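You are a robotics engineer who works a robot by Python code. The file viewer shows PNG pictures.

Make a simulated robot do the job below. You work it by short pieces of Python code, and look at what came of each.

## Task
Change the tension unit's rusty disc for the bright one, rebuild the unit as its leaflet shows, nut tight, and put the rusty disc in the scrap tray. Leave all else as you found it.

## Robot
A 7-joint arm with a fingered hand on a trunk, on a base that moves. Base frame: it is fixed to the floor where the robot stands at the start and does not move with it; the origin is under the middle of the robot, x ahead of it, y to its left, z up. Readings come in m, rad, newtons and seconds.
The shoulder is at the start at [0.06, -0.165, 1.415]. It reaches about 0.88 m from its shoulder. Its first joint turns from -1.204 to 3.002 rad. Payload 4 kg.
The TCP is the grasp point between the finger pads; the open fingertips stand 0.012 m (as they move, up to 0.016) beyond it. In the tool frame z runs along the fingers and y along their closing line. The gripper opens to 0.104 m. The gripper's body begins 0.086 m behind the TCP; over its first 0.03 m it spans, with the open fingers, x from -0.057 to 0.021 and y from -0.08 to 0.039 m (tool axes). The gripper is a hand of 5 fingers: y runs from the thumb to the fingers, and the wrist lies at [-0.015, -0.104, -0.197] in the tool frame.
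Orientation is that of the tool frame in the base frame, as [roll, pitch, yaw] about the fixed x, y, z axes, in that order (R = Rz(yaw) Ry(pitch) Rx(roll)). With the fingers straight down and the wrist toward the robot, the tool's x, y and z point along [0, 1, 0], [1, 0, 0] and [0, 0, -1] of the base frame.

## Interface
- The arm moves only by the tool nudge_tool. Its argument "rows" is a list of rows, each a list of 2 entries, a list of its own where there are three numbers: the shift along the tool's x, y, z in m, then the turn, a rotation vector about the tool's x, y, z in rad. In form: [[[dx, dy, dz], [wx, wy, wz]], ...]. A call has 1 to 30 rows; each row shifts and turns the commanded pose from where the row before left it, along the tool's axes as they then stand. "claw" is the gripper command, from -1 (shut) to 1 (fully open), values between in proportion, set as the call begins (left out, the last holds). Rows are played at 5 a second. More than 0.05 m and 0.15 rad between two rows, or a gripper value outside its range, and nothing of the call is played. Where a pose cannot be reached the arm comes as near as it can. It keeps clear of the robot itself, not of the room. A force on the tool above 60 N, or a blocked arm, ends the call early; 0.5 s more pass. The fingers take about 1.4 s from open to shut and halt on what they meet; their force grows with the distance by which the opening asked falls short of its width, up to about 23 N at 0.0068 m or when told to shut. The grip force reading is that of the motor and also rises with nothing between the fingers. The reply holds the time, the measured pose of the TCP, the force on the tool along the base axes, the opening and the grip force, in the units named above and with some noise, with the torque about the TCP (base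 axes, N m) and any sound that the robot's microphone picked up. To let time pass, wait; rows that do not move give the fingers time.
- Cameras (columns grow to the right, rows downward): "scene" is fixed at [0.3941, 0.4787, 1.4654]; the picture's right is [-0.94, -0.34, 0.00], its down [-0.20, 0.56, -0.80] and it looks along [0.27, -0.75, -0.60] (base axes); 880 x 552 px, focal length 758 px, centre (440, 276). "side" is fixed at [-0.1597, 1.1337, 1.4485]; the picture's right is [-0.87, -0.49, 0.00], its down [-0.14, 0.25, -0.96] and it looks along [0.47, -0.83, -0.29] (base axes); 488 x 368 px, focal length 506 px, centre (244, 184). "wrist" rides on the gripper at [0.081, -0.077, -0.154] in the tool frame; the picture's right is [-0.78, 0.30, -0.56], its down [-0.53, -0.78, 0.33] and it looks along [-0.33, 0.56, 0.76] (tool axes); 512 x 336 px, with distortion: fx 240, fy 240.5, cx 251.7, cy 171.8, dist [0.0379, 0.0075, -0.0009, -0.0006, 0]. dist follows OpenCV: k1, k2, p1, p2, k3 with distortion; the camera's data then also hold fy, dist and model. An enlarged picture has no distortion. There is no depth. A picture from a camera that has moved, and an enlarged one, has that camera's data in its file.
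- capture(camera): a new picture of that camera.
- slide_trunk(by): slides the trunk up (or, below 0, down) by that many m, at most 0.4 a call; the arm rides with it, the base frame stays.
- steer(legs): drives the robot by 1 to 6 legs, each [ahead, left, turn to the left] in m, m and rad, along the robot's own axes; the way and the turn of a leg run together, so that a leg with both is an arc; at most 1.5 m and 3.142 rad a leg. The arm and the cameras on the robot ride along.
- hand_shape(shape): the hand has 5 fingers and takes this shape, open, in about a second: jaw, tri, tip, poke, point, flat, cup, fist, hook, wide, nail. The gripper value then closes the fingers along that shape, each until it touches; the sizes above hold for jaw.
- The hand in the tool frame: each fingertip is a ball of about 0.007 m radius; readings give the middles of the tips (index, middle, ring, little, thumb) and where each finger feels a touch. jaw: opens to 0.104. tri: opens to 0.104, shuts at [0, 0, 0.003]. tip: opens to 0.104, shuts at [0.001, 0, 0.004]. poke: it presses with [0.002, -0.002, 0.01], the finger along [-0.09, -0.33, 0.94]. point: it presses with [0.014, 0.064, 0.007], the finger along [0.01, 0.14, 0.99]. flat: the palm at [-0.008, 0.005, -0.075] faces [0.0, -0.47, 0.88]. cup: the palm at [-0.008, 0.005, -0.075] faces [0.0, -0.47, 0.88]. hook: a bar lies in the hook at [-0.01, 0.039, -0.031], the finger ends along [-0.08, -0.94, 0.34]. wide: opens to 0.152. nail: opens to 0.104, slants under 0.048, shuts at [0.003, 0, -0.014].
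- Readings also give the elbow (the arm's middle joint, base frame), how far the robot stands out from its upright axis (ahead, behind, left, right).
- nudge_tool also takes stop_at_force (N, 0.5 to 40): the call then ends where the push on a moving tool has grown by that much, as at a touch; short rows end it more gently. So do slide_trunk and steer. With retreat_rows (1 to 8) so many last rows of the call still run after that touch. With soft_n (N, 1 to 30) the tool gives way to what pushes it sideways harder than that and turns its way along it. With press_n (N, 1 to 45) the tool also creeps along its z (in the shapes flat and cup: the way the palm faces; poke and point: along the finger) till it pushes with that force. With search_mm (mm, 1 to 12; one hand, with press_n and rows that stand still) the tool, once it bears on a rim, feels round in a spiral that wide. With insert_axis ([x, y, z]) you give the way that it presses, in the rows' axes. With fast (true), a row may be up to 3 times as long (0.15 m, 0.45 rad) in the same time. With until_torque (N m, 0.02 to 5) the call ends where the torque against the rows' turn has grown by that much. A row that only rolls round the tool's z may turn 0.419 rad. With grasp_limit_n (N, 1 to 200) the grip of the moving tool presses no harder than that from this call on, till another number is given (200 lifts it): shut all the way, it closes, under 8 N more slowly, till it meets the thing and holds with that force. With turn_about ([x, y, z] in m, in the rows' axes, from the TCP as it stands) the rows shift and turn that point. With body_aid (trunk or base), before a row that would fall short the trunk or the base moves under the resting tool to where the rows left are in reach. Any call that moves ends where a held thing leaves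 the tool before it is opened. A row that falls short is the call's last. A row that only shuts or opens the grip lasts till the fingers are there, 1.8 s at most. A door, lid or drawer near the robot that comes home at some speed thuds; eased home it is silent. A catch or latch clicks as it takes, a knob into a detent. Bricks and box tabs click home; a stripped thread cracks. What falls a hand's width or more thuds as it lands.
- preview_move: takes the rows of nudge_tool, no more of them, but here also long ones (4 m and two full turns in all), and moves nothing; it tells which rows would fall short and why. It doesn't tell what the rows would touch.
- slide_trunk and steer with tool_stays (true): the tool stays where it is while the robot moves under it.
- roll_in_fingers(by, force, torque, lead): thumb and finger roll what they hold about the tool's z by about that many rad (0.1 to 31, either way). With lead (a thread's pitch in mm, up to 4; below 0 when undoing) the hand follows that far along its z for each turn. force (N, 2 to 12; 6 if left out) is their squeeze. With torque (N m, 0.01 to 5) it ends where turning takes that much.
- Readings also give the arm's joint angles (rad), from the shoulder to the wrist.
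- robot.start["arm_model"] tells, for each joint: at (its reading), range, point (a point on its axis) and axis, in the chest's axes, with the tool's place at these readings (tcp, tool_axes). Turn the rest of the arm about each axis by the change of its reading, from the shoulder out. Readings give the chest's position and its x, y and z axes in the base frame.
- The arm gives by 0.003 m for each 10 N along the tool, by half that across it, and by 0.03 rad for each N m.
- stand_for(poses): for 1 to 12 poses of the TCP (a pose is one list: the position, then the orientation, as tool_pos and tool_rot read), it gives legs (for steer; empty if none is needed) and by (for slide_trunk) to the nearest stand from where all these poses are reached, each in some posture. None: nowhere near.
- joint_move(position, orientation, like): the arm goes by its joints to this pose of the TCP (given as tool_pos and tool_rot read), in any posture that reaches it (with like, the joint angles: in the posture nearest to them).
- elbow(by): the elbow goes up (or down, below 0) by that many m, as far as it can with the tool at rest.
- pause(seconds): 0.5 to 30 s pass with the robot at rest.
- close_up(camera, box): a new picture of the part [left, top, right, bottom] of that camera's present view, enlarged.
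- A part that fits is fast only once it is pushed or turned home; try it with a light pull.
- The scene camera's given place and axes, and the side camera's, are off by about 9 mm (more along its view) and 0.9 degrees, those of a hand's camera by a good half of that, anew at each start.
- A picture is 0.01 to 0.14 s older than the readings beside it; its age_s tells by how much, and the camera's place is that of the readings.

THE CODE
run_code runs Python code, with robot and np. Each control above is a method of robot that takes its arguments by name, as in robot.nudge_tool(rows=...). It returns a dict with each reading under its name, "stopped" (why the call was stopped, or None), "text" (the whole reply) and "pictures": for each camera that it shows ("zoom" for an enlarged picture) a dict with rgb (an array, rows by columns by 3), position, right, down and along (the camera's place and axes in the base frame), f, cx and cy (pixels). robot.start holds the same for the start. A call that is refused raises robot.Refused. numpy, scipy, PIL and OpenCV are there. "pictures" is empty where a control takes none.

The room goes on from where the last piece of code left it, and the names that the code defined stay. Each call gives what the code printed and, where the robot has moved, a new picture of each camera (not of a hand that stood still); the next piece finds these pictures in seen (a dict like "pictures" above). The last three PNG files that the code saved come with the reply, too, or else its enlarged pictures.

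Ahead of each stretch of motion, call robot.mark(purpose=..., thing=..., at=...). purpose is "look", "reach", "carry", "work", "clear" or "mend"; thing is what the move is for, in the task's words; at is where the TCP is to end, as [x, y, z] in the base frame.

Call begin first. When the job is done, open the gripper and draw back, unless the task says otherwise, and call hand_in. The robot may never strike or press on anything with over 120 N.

Request:
begin()

```text
The code runs in /workdir/runs/start0.
time_s: 0.0
tool_pos: [0.3005, -0.4731, 1.0399]
tool_rot: [-3.141, -0.002, 1.573]
force: [1.0, 0.2, 0.4]
torque: [0.0, -0.01, 0.04]
opening: 0.1035
grasp_force: 0.0
shape: jaw
fingertips: [[0.0066, 0.0582, 0.003], [-0.0109, 0.0591, 0.0039], [-0.0281, 0.0594, -0.0001], [-0.0432, 0.0567, -0.0196], [0.0003, -0.0589, 0.0023]]
joint angles: [-0.452, 0.431, 0.895, 2.004, 0.977, -1.372, -0.499]
elbow: [-0.0623, -0.3205, 1.1385]
trunk travel left (down, up): [-0.91, 0.0]
robot x, y, heading: [0.0031, -0.0008, 0.003]
stands out: [0.377, 0.24, 0.24, 0.539]
chest position: [0.0008, -0.0048, 1.4165]
chest axes: [[1.0, 0.0, -0.0001], [0.0, 1.0, 0.0034], [0.0001, -0.0034, 1.0]]
at 0 s; pictures: scene, wrist, side
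```

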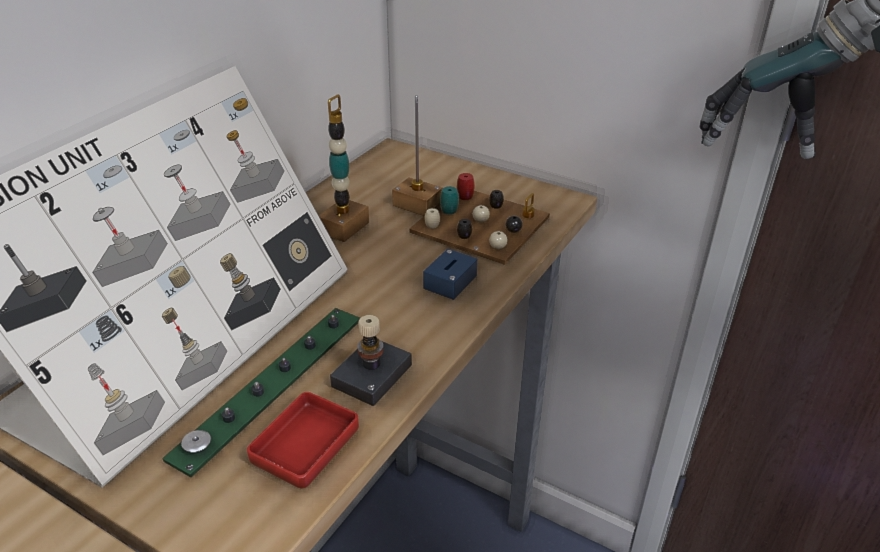

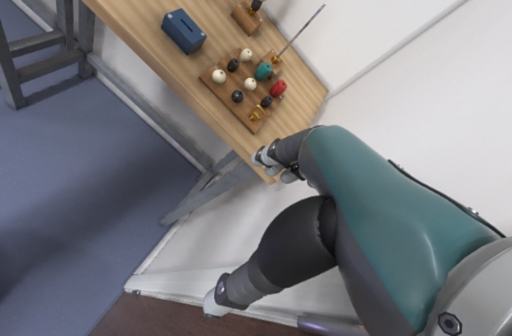

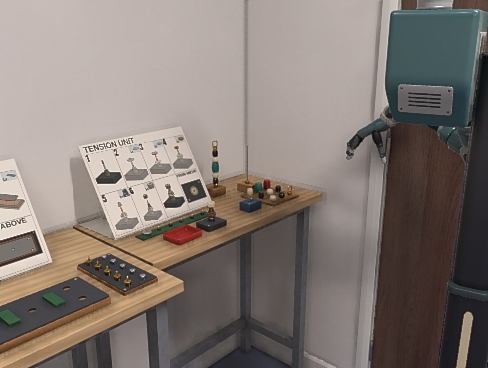

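```python
from PIL import Image
import json
print(robot.start.keys())
for k,v in robot.start.items():
    if k not in('pictures',): print(k, v)
def save(p,name): Image.fromarray(np.asarray(p['rgb']).astype(np.uint8)).save(name)
r=robot.close_up(camera='scene', box=[0,60,360,490]); z=r['pictures']['zoom']; save(z,'a.png'); print({k:v for k,v in z.items() if k!='rgb'}, z['rgb'].shape)
r=robot.close_up(camera='scene', box=[310,300,430,410]); z=r['pictures']['zoom']; save(z,'b.png'); print({k:v for k,v in z.items() if k!='rgb'}, z['rgb'].shape)
r=robot.close_up(camera='scene', box=[150,290,380,490]); z=r['pictures']['zoom']; save(z,'c.png')
```

```text
dict_keys(['stopped', 'text', 'time_s', 'tool_pos', 'tool_rot', 'force', 'torque', 'opening', 'grasp_force', 'shape', 'fingertips', 'joint angles', 'elbow', 'trunk travel left (down, up)', 'robot x, y, heading', 'stands out', 'chest position', 'chest axes', 'pictures', 'arm_model'])
stopped None
text time_s: 0.0
tool_pos: [0.3005, -0.4731, 1.0399]
tool_rot: [-3.141, -0.002, 1.573]
force: [1.0, 0.2, 0.4]
torque: [0.0, -0.01, 0.04]
opening: 0.1035
grasp_force: 0.0
shape: jaw
fingertips: [[0.0066, 0.0582, 0.003], [-0.0109, 0.0591, 0.0039], [-0.0281, 0.0594, -0.0001], [-0.0432, 0.0567, -0.0196], [0.0003, -0.0589, 0.0023]]
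joint angles: [-0.452, 0.431, 0.895, 2.004, 0.977, -1.372, -0.499]
elbow: [-0.0623, -0.3205, 1.1385]
trunk travel left (down, up): [-0.91, 0.0]
robot x, y, heading: [0.0031, -0.0008, 0.003]
stands out: [0.377, 0.24, 0.24, 0.539]
chest position: [0.0008, -0.0048, 1.4165]
chest axes: [[1.0, 0.0, -0.0001], [0.0, 1.0, 0.0034], [0.0001, -0.0034, 1.0]]
time_s 0.0
tool_pos [0.3005, -0.4731, 1.0399]
tool_rot [-3.141, -0.002, 1.573]
force [1.0, 0.2, 0.4]
torque [0.0, -0.01, 0.04]
opening 0.1035
grasp_force 0.0
shape jaw
fingertips [[0.0066, 0.0582, 0.003], [-0.0109, 0.0591, 0.0039], [-0.0281, 0.0594, -0.0001], [-0.0432, 0.0567, -0.0196], [0.0003, -0.0589, 0.0023]]
joint angles [-0.452, 0.431, 0.895, 2.004, 0.977, -1.372, -0.499]
elbow [-0.0623, -0.3205, 1.1385]
trunk travel left (down, up) [-0.91, 0.0]
robot x, y, heading [0.0031, -0.0008, 0.003]
stands out [0.377, 0.24, 0.24, 0.539]
chest position [0.0008, -0.0048, 1.4165]
chest axes [[1.0, 0.0, -0.0001], [0.0, 1.0, 0.0034], [0.0001, -0.0034, 1.0]]
arm_model {'at': [-0.45152, 0.43162, 0.89605, 2.00329, 0.97773, -1.37235, -0.49934], 'range': [[-1.15192, 2.96706], [-0.40143, 2.56563], [-2.56563, 2.56563], [0.03491, 2.51327], [-2.86234, 2.86234], [-2.00713, 2.00713], [-3.00197, 3.00197]], 'point': [[0.0598, -0.0901, 0.0002], [0.0598, -0.1601, 0.0005], [0.0194, -0.2031, -0.0828], [-0.0608, -0.3175, -0.2765], [0.0204, -0.379, -0.2538], [0.1958, -0.4806, -0.1747], [0.2289, -0.4809, -0.2186]], 'axis': [[0.0, -1.0, 0.0034], [-0.8999, 0.0015, 0.4362], [-0.3962, -0.4211, -0.8159], [-0.5886, -0.5655, 0.5777], [0.8058, -0.4673, 0.3636], [-0.3823, -0.8796, -0.2831], [0.6021, -0.0047, -0.7984]], 'slides': [False, False, False, False, False, False, False], 'tcp': [0.3003, -0.4668, -0.372], 'tool_axes': [[0.0001, 1.0, -0.0059], [1.0, -0.0001, 0.0004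], [0.0004, -0.0059, -1.0]]}
{'position': array([0.3941, 0.4787, 1.4654]), 'right': array([-0.9419, -0.3358,  0.    ]), 'down': array([-0.2014,  0.5648, -0.8003]), 'along': array([ 0.2688, -0.7538, -0.5996]), 'f': 973.5, 'cx': 564.8, 'cy': 277.3, 'age_s': 0.027} (552, 880, 3)
{'position': array([0.3941, 0.4787, 1.4654]), 'right': array([-0.9419, -0.3358,  0.    ]), 'down': array([-0.2014,  0.5648, -0.8003]), 'along': array([ 0.2688, -0.7538, -0.5996]), 'f': 3805.3, 'cx': 791.3, 'cy': -120.4, 'age_s': 0.027} (552, 880, 3)
at 0 s; pictures: a.png, b.png, c.png
```

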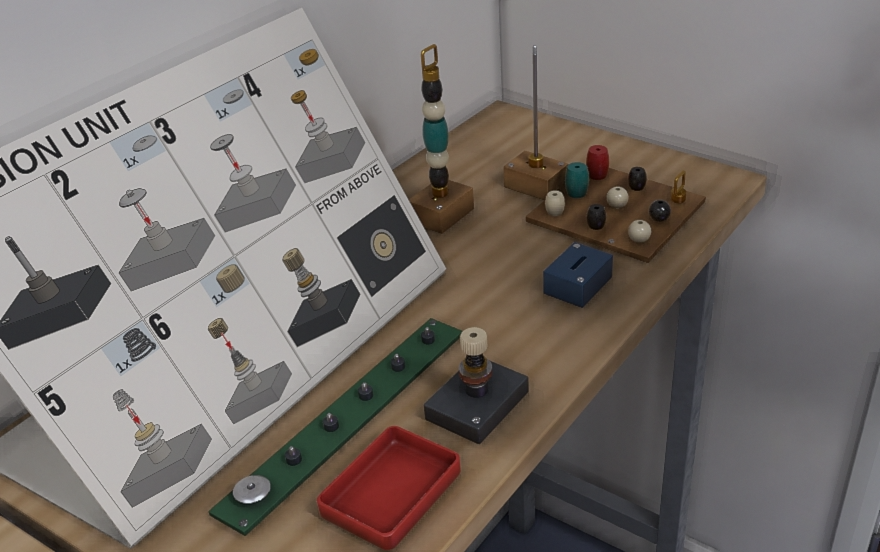

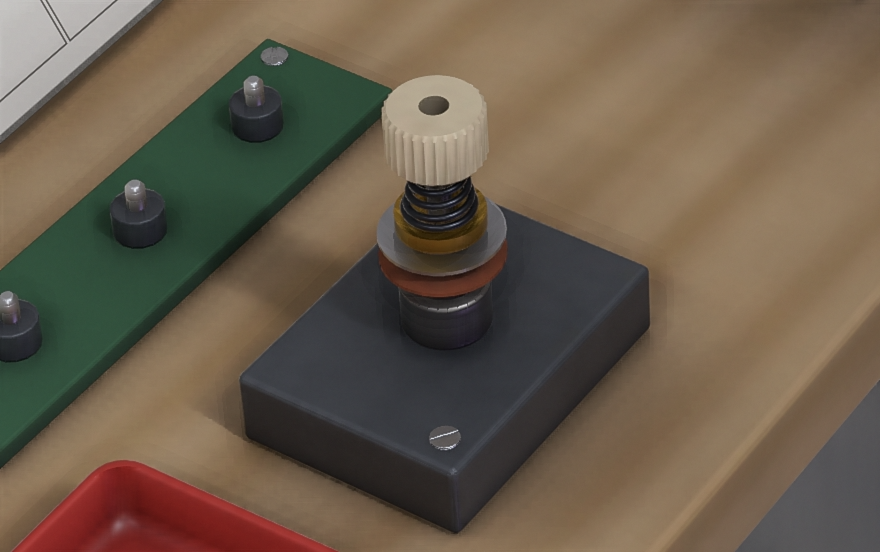

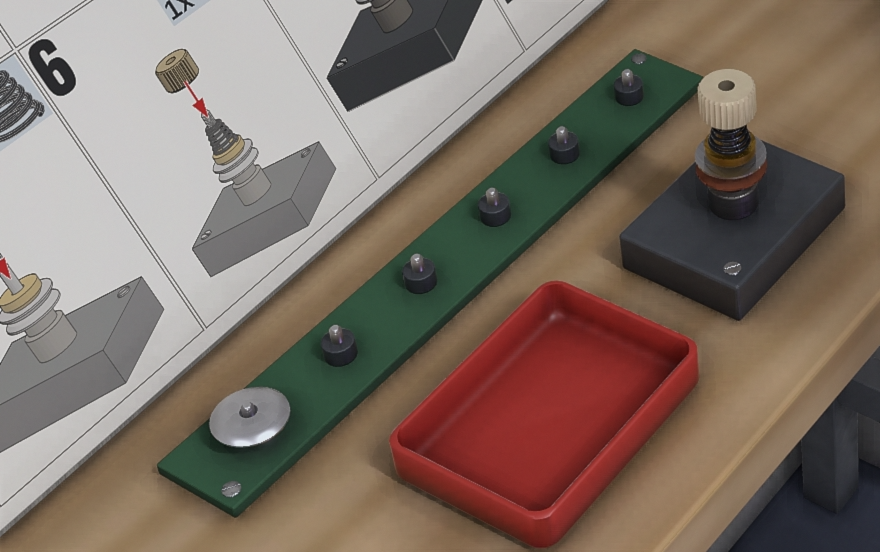

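```python
r=robot.close_up(camera='scene', box=[50,150,180,300]); z=r['pictures']['zoom']; save(z,'a.png')
r=robot.close_up(camera='scene', box=[140,115,240,245]); z=r['pictures']['zoom']; save(z,'b.png')
r=robot.close_up(camera='scene', box=[195,85,300,215]); z=r['pictures']['zoom']; save(z,'c.png')
```

```text
at 0 s; pictures: a.png, b.png, c.png
```

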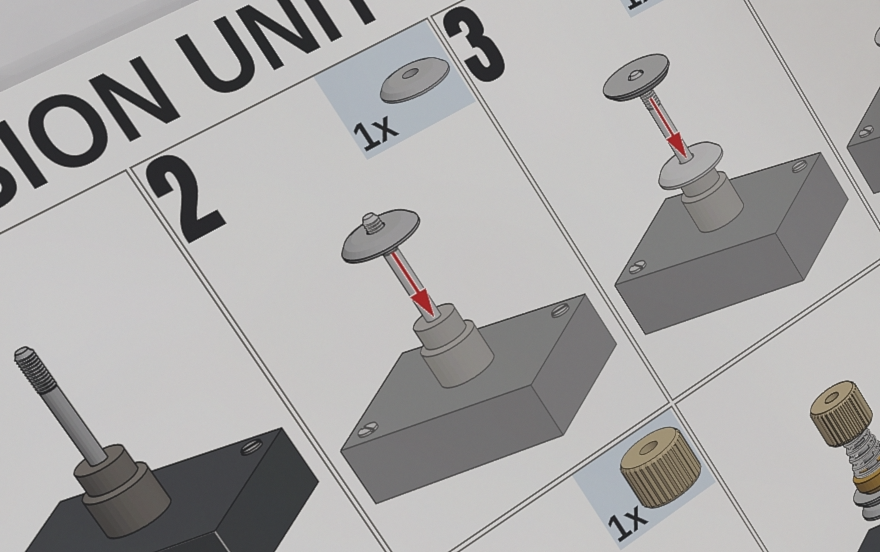

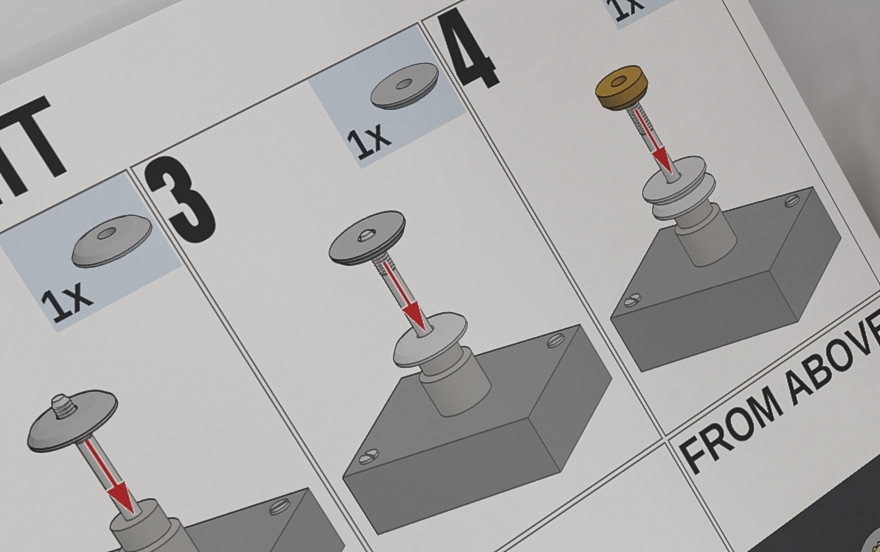

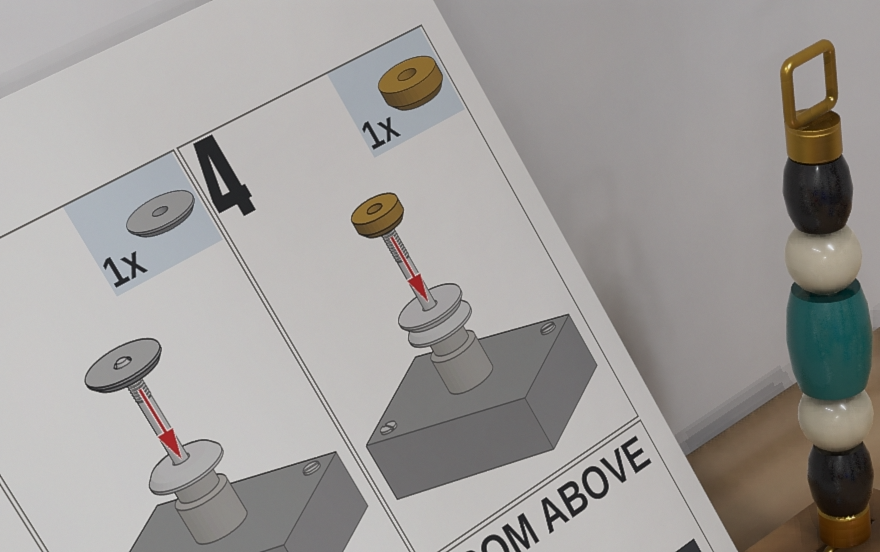

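```python
r=robot.close_up(camera='scene', box=[60,305,180,455]); z=r['pictures']['zoom']; save(z,'a.png')
r=robot.close_up(camera='scene', box=[140,255,240,395]); z=r['pictures']['zoom']; save(z,'b.png')
r=robot.close_up(camera='scene', box=[200,210,340,340]); z=r['pictures']['zoom']; save(z,'c.png')
```

```text
at 0 s; pictures: a.png, b.png, c.png
```

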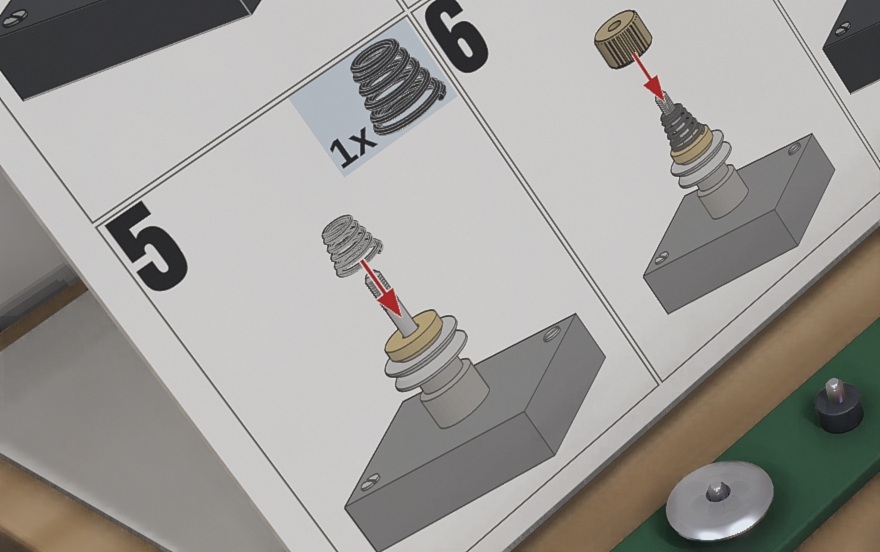

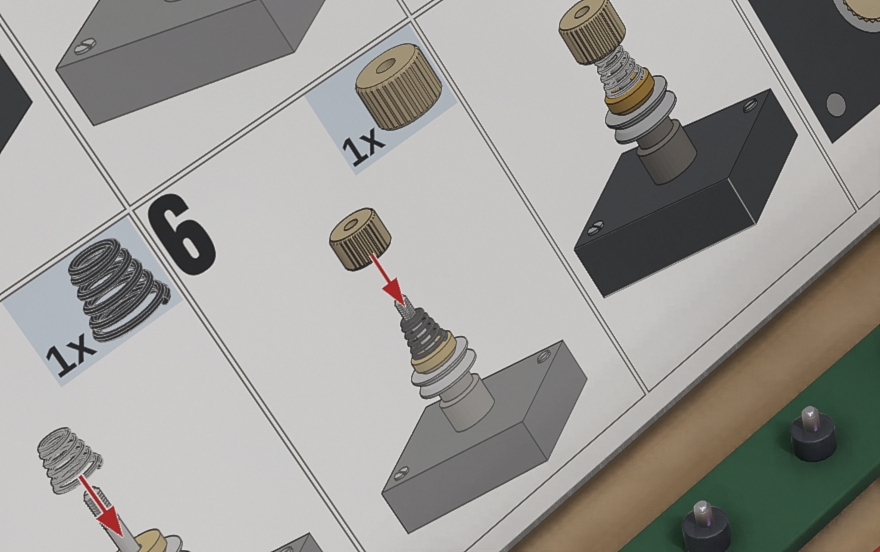

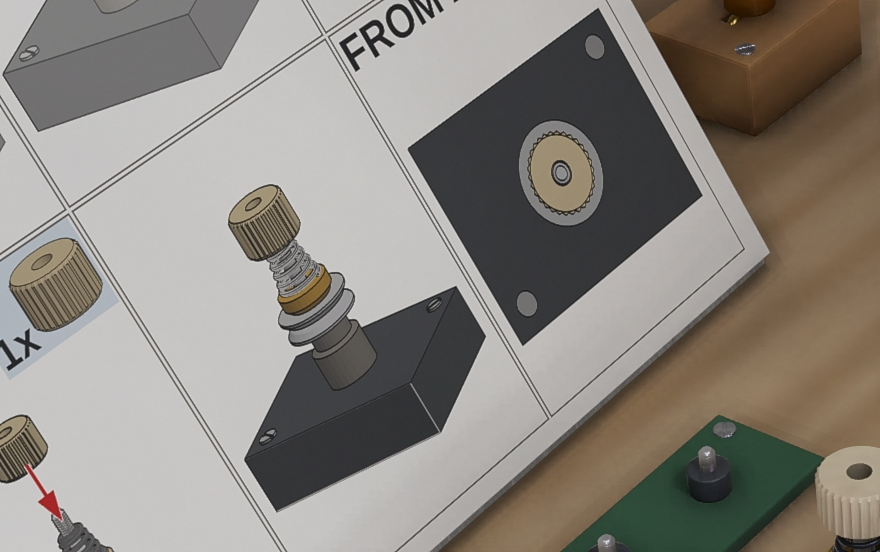

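```python
Z={}
def zoom(cam,box,name,scale=1):
    r=robot.close_up(camera=cam, box=box); z=r['pictures']['zoom']; Z[name]=z
    im=Image.fromarray(np.asarray(z['rgb']).astype(np.uint8))
    if scale!=1: im=im.resize((int(im.width*scale),int(im.height*scale)),Image.LANCZOS)
    im.save(name+'.png'); print(name,{k:(np.round(v,4).tolist()) for k,v in z.items() if k in('f','cx','cy')}, z['rgb'].shape)
    return z
zoom('scene',[335,310,405,380],'u1')
zoom('side',[190,195,240,235],'u2')
zoom('scene',[165,420,225,470],'d1')
```

```text
u1 {'f': 5979.8, 'cx': 992.0, 'cy': -268.1} (552, 880, 3)
u2 {'f': 4650.9, 'cx': 510.8, 'cy': -101.2} (368, 488, 3)
d1 {'f': 8371.7, 'cx': 3144.8, 'cy': -1589.8} (552, 880, 3)
at 0 s; pictures: u1.png, u2.png, d1.png
```

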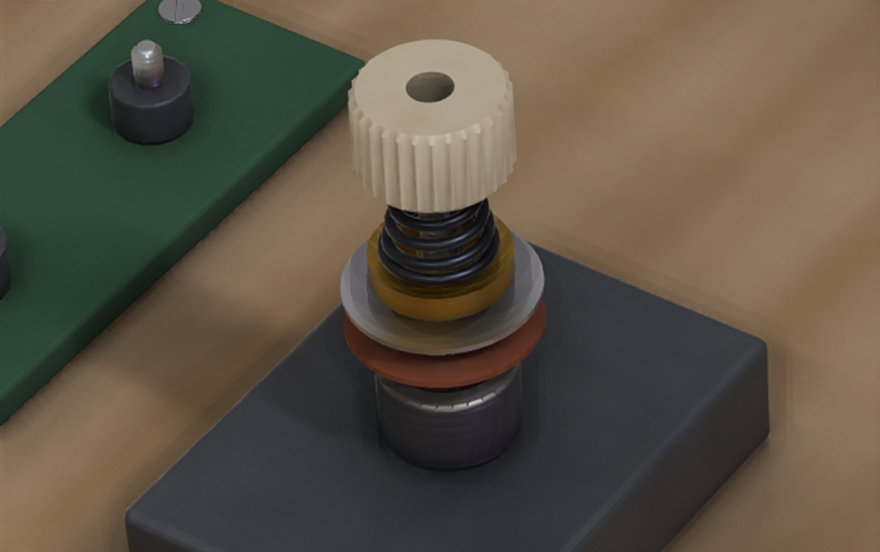

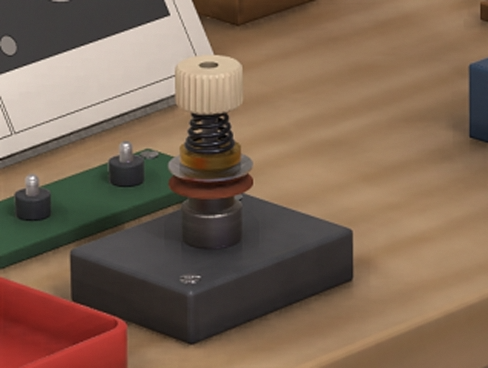

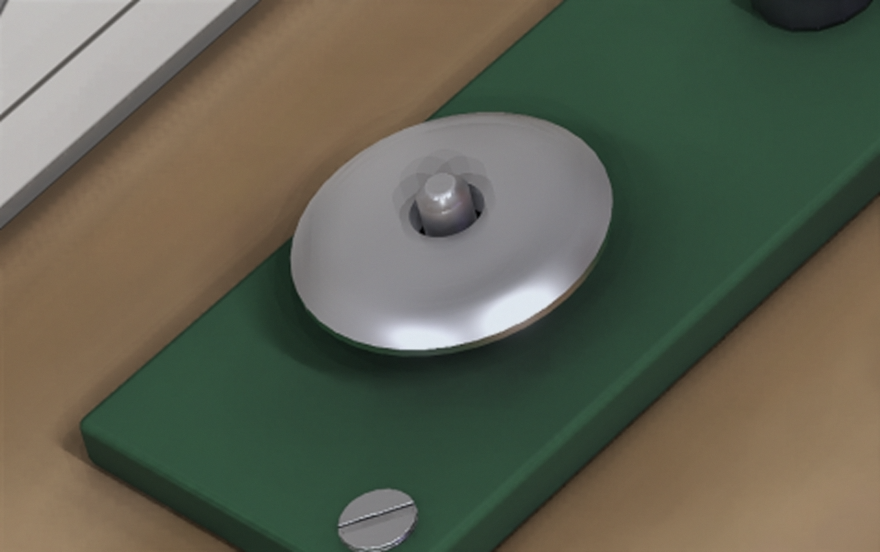

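```python
def ray(z,u,v):
    d=np.array(z['along'])+np.array(z['right'])*(u-z['cx'])/z['f']+np.array(z['down'])*(v-z['cy'])/z['f']
    return np.array(z['position'],float), d/np.linalg.norm(d)
def tri(*rays):
    A=np.zeros((3,3));b=np.zeros(3)
    for o,d in rays:
        M=np.eye(3)-np.outer(d,d);A+=M;b+=M@o
    p=np.linalg.solve(A,b)
    return p,[float(np.linalg.norm(np.cross(p-o,d))) for o,d in rays]
def proj(z,p):
    q=np.array(p)-z['position']; w=q@z['along']
    return np.array([z['cx']+z['f']*(q@z['right'])/w, z['cy']+z['f']*(q@z['down'])/w])
np.set_printoptions(precision=4,suppress=True)
print('nut top',tri(ray(Z['u1'],430,87),ray(Z['u2'],209,64)))
print('peg6 top',tri(ray(Z['u1'],147,46),ray(Z['u2'],126,144)))
print('base corner right',tri(ray(Z['u1'],766,343),ray(Z['u2'],352,230)))
print('base corner left',tri(ray(Z['u1'],127,516),ray(Z['u2'],71,250)))
zoom('side',[130,195,230,255],'s2',2)
zoom('scene',[150,290,420,490],'c2',1.5)
zoom('scene',[680,0,880,170],'h1',1)
```

```text
nut top (array([ 0.6654, -0.089 ,  0.9419]), [0.01255226532244194, 0.012552265322441778])
peg6 top (array([ 0.7405, -0.1463,  0.8827]), [0.013318770186050575, 0.013318770186050512])
base corner right (array([ 0.6307, -0.1222,  0.8775]), [0.012941968746632974, 0.012941968746633179])
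base corner left (array([ 0.6985, -0.0527,  0.8826]), [0.012579687508433409, 0.012579687508433352])
s2 {'f': 2467.0, 'cx': 556.3, 'cy': -16.1} (368, 488, 3)
c2 {'f': 2092.9, 'cx': 867.8, 'cy': -38.6} (552, 880, 3)
h1 {'f': 2462.3, 'cx': -548.7, 'cy': 896.2} (552, 880, 3)
at 0 s; pictures: s2.png, c2.png, h1.png
```

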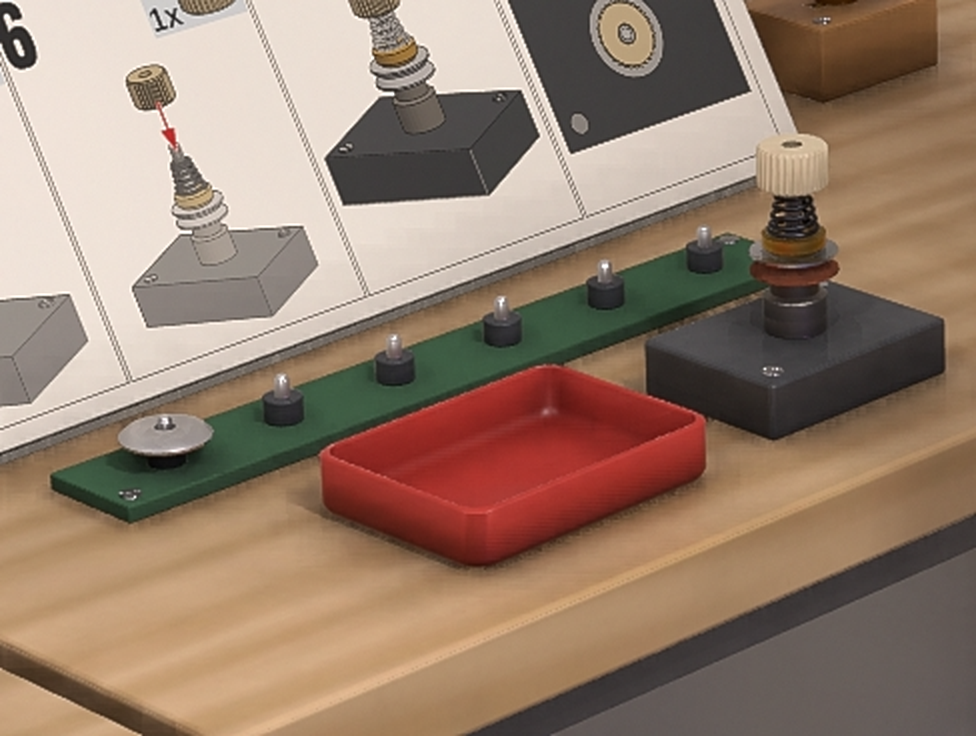

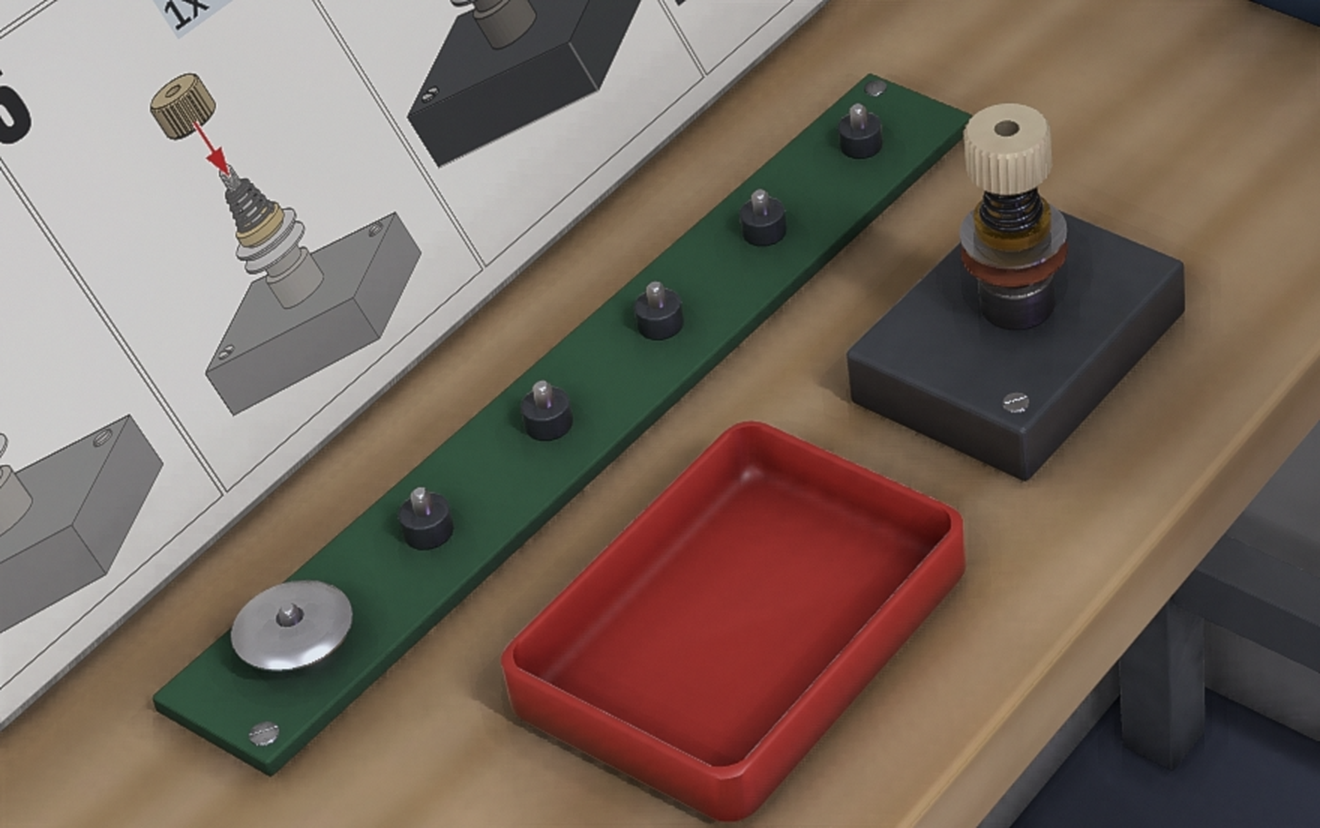

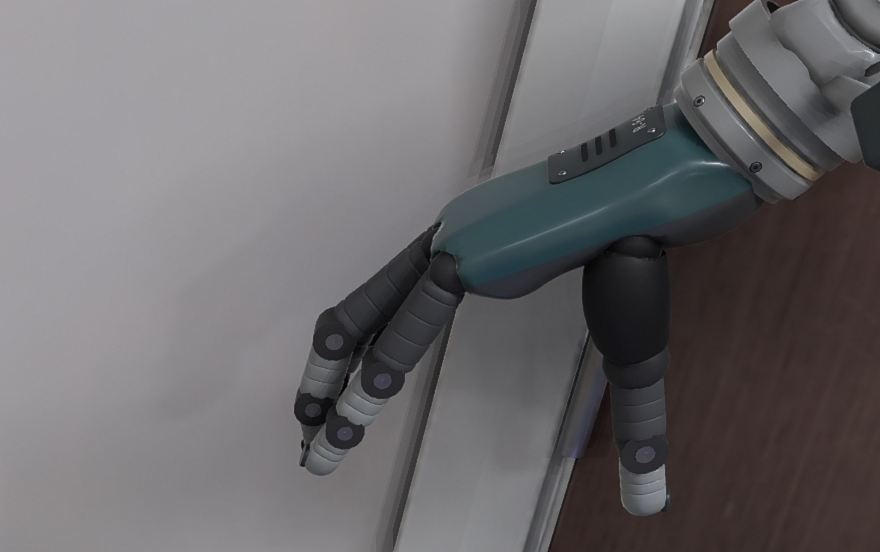

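```python
zoom('scene',[300,85,610,305],'c3',1.5)
zoom('side',[200,130,330,220],'s3',2.5)
zoom('wrist',[150,0,340,140],'w3',2.5)
print({k:v for k,v in Z['w3'].items() if k!='rgb'})
print({k:v for k,v in robot.start['pictures']['wrist'].items() if k!='rgb'})
```

```text
c3 {'f': 1902.7, 'cx': 402.4, 'cy': 479.2} (552, 880, 3)
s3 {'f': 1897.7, 'cx': 165.2, 'cy': 217.8} (368, 488, 3)
w3 {'f': 585.8, 'cx': 271.8, 'cy': 409.3} (333, 512, 3)
{'position': array([ 0.2235, -0.3928,  1.1936]), 'right': array([ 0.2958, -0.7771,  0.5555]), 'down': array([-0.7767, -0.5342, -0.3338]), 'along': array([ 0.5561, -0.3328, -0.7616]), 'f': 585.8, 'cx': 271.8, 'cy': 409.3, 'age_s': 0.027}
{'position': array([ 0.2235, -0.3928,  1.1936]), 'right': array([ 0.2958, -0.7771,  0.5555]), 'down': array([-0.7767, -0.5342, -0.3338]), 'along': array([ 0.5561, -0.3328, -0.7616]), 'f': 240.0, 'cx': 251.7, 'cy': 171.8, 'fy': 240.5, 'dist': array([ 0.0379,  0.0075, -0.0009, -0.0006,  0.    ]), 'model': 'radial', 'age_s': 0.027}
at 0 s; pictures: c3.png, s3.png, w3.png
```

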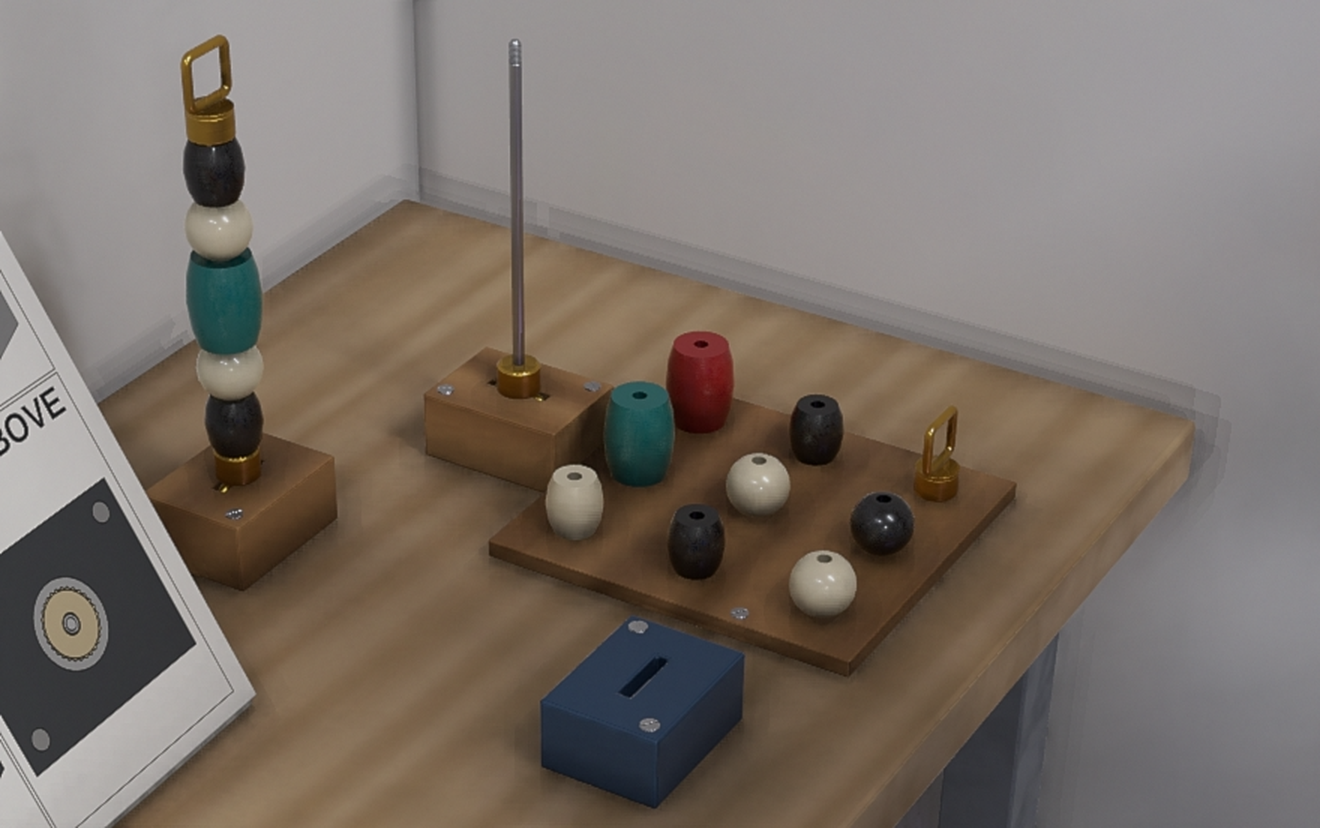

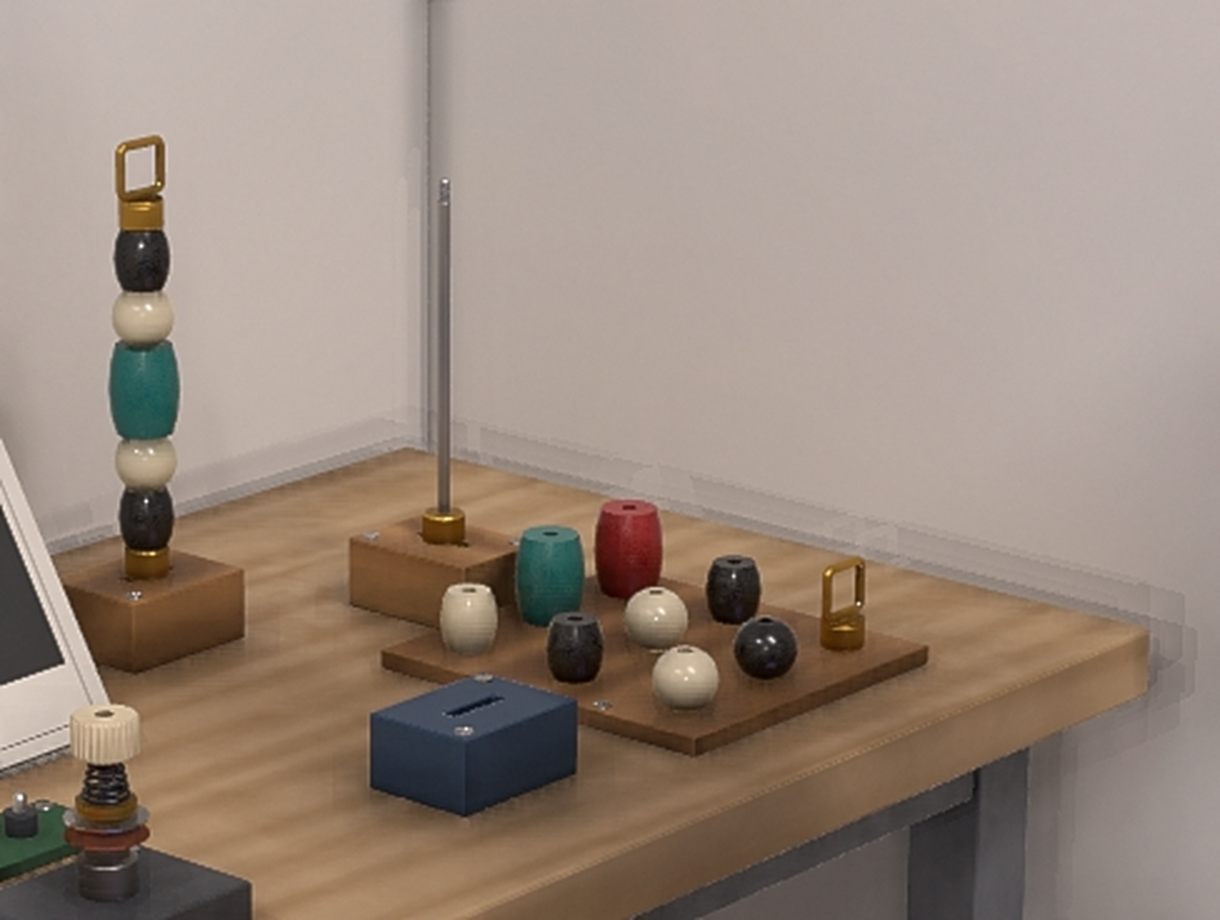

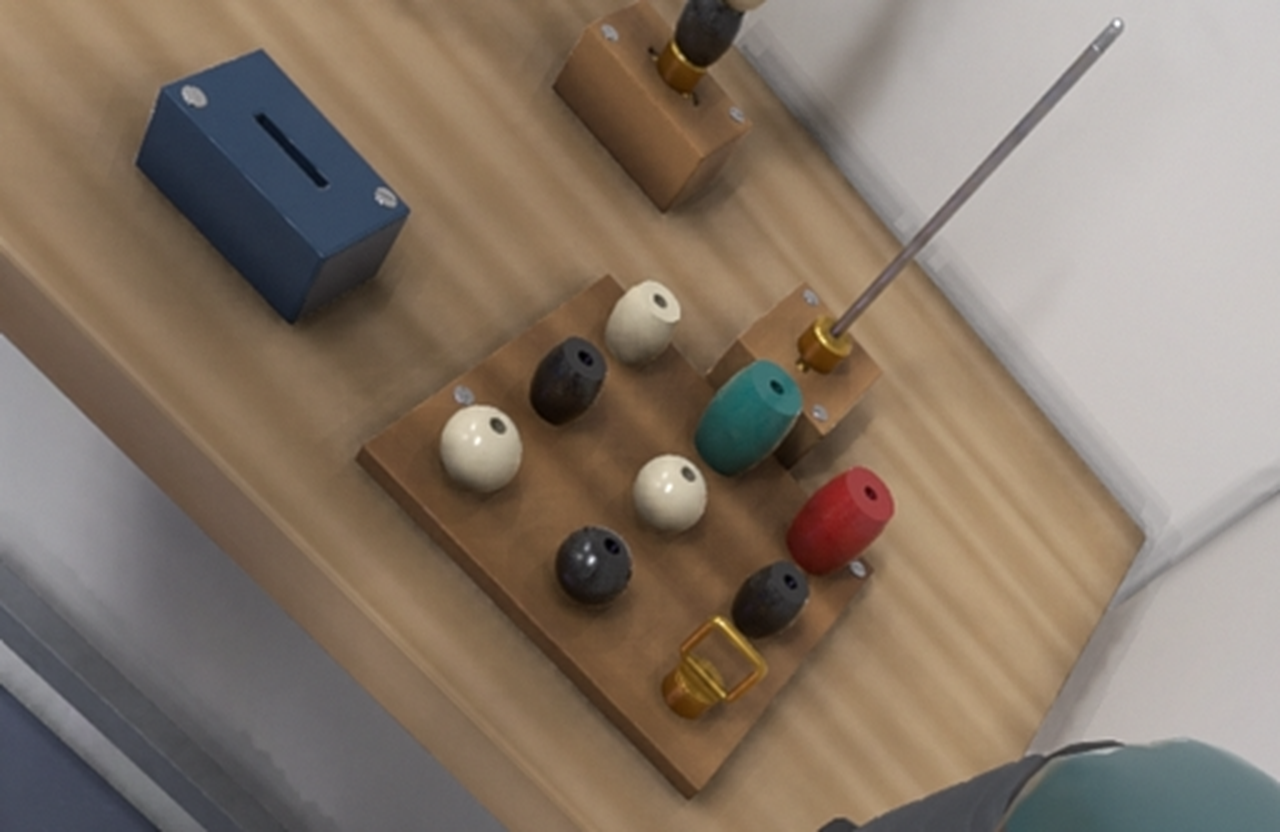

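```python
zoom('side',[335,105,405,175],'s4',2)
zoom('scene',[690,80,830,170],'h2',1.5)
zoom('wrist',[170,110,400,335],'w4',2)
P=[];
for i in range(8):
    r=robot.capture(camera='side'); P.append(r.get('tool_pos',[0,0,0])+r.get('tool_rot',[0,0,0]))
print(r.keys()); print(r['text']); print(np.array(P))
```

```text
s4 {'f': 2657.7, 'cx': -418.4, 'cy': 415.3} (368, 488, 3)
h2 {'f': 4650.9, 'cx': -1522.7, 'cy': 1202.1} (552, 880, 3)
w4 {'f': 360.6, 'cx': 207.2, 'cy': 92.1} (333, 512, 3)
dict_keys(['stopped', 'text', 'taken', 'pictures'])
taken
[[0 0 0 0 0 0]
 [0 0 0 0 0 0]
 [0 0 0 0 0 0]
 [0 0 0 0 0 0]
 [0 0 0 0 0 0]
 [0 0 0 0 0 0]
 [0 0 0 0 0 0]
 [0 0 0 0 0 0]]
at 0 s; pictures: s4.png, h2.png, w4.png
```

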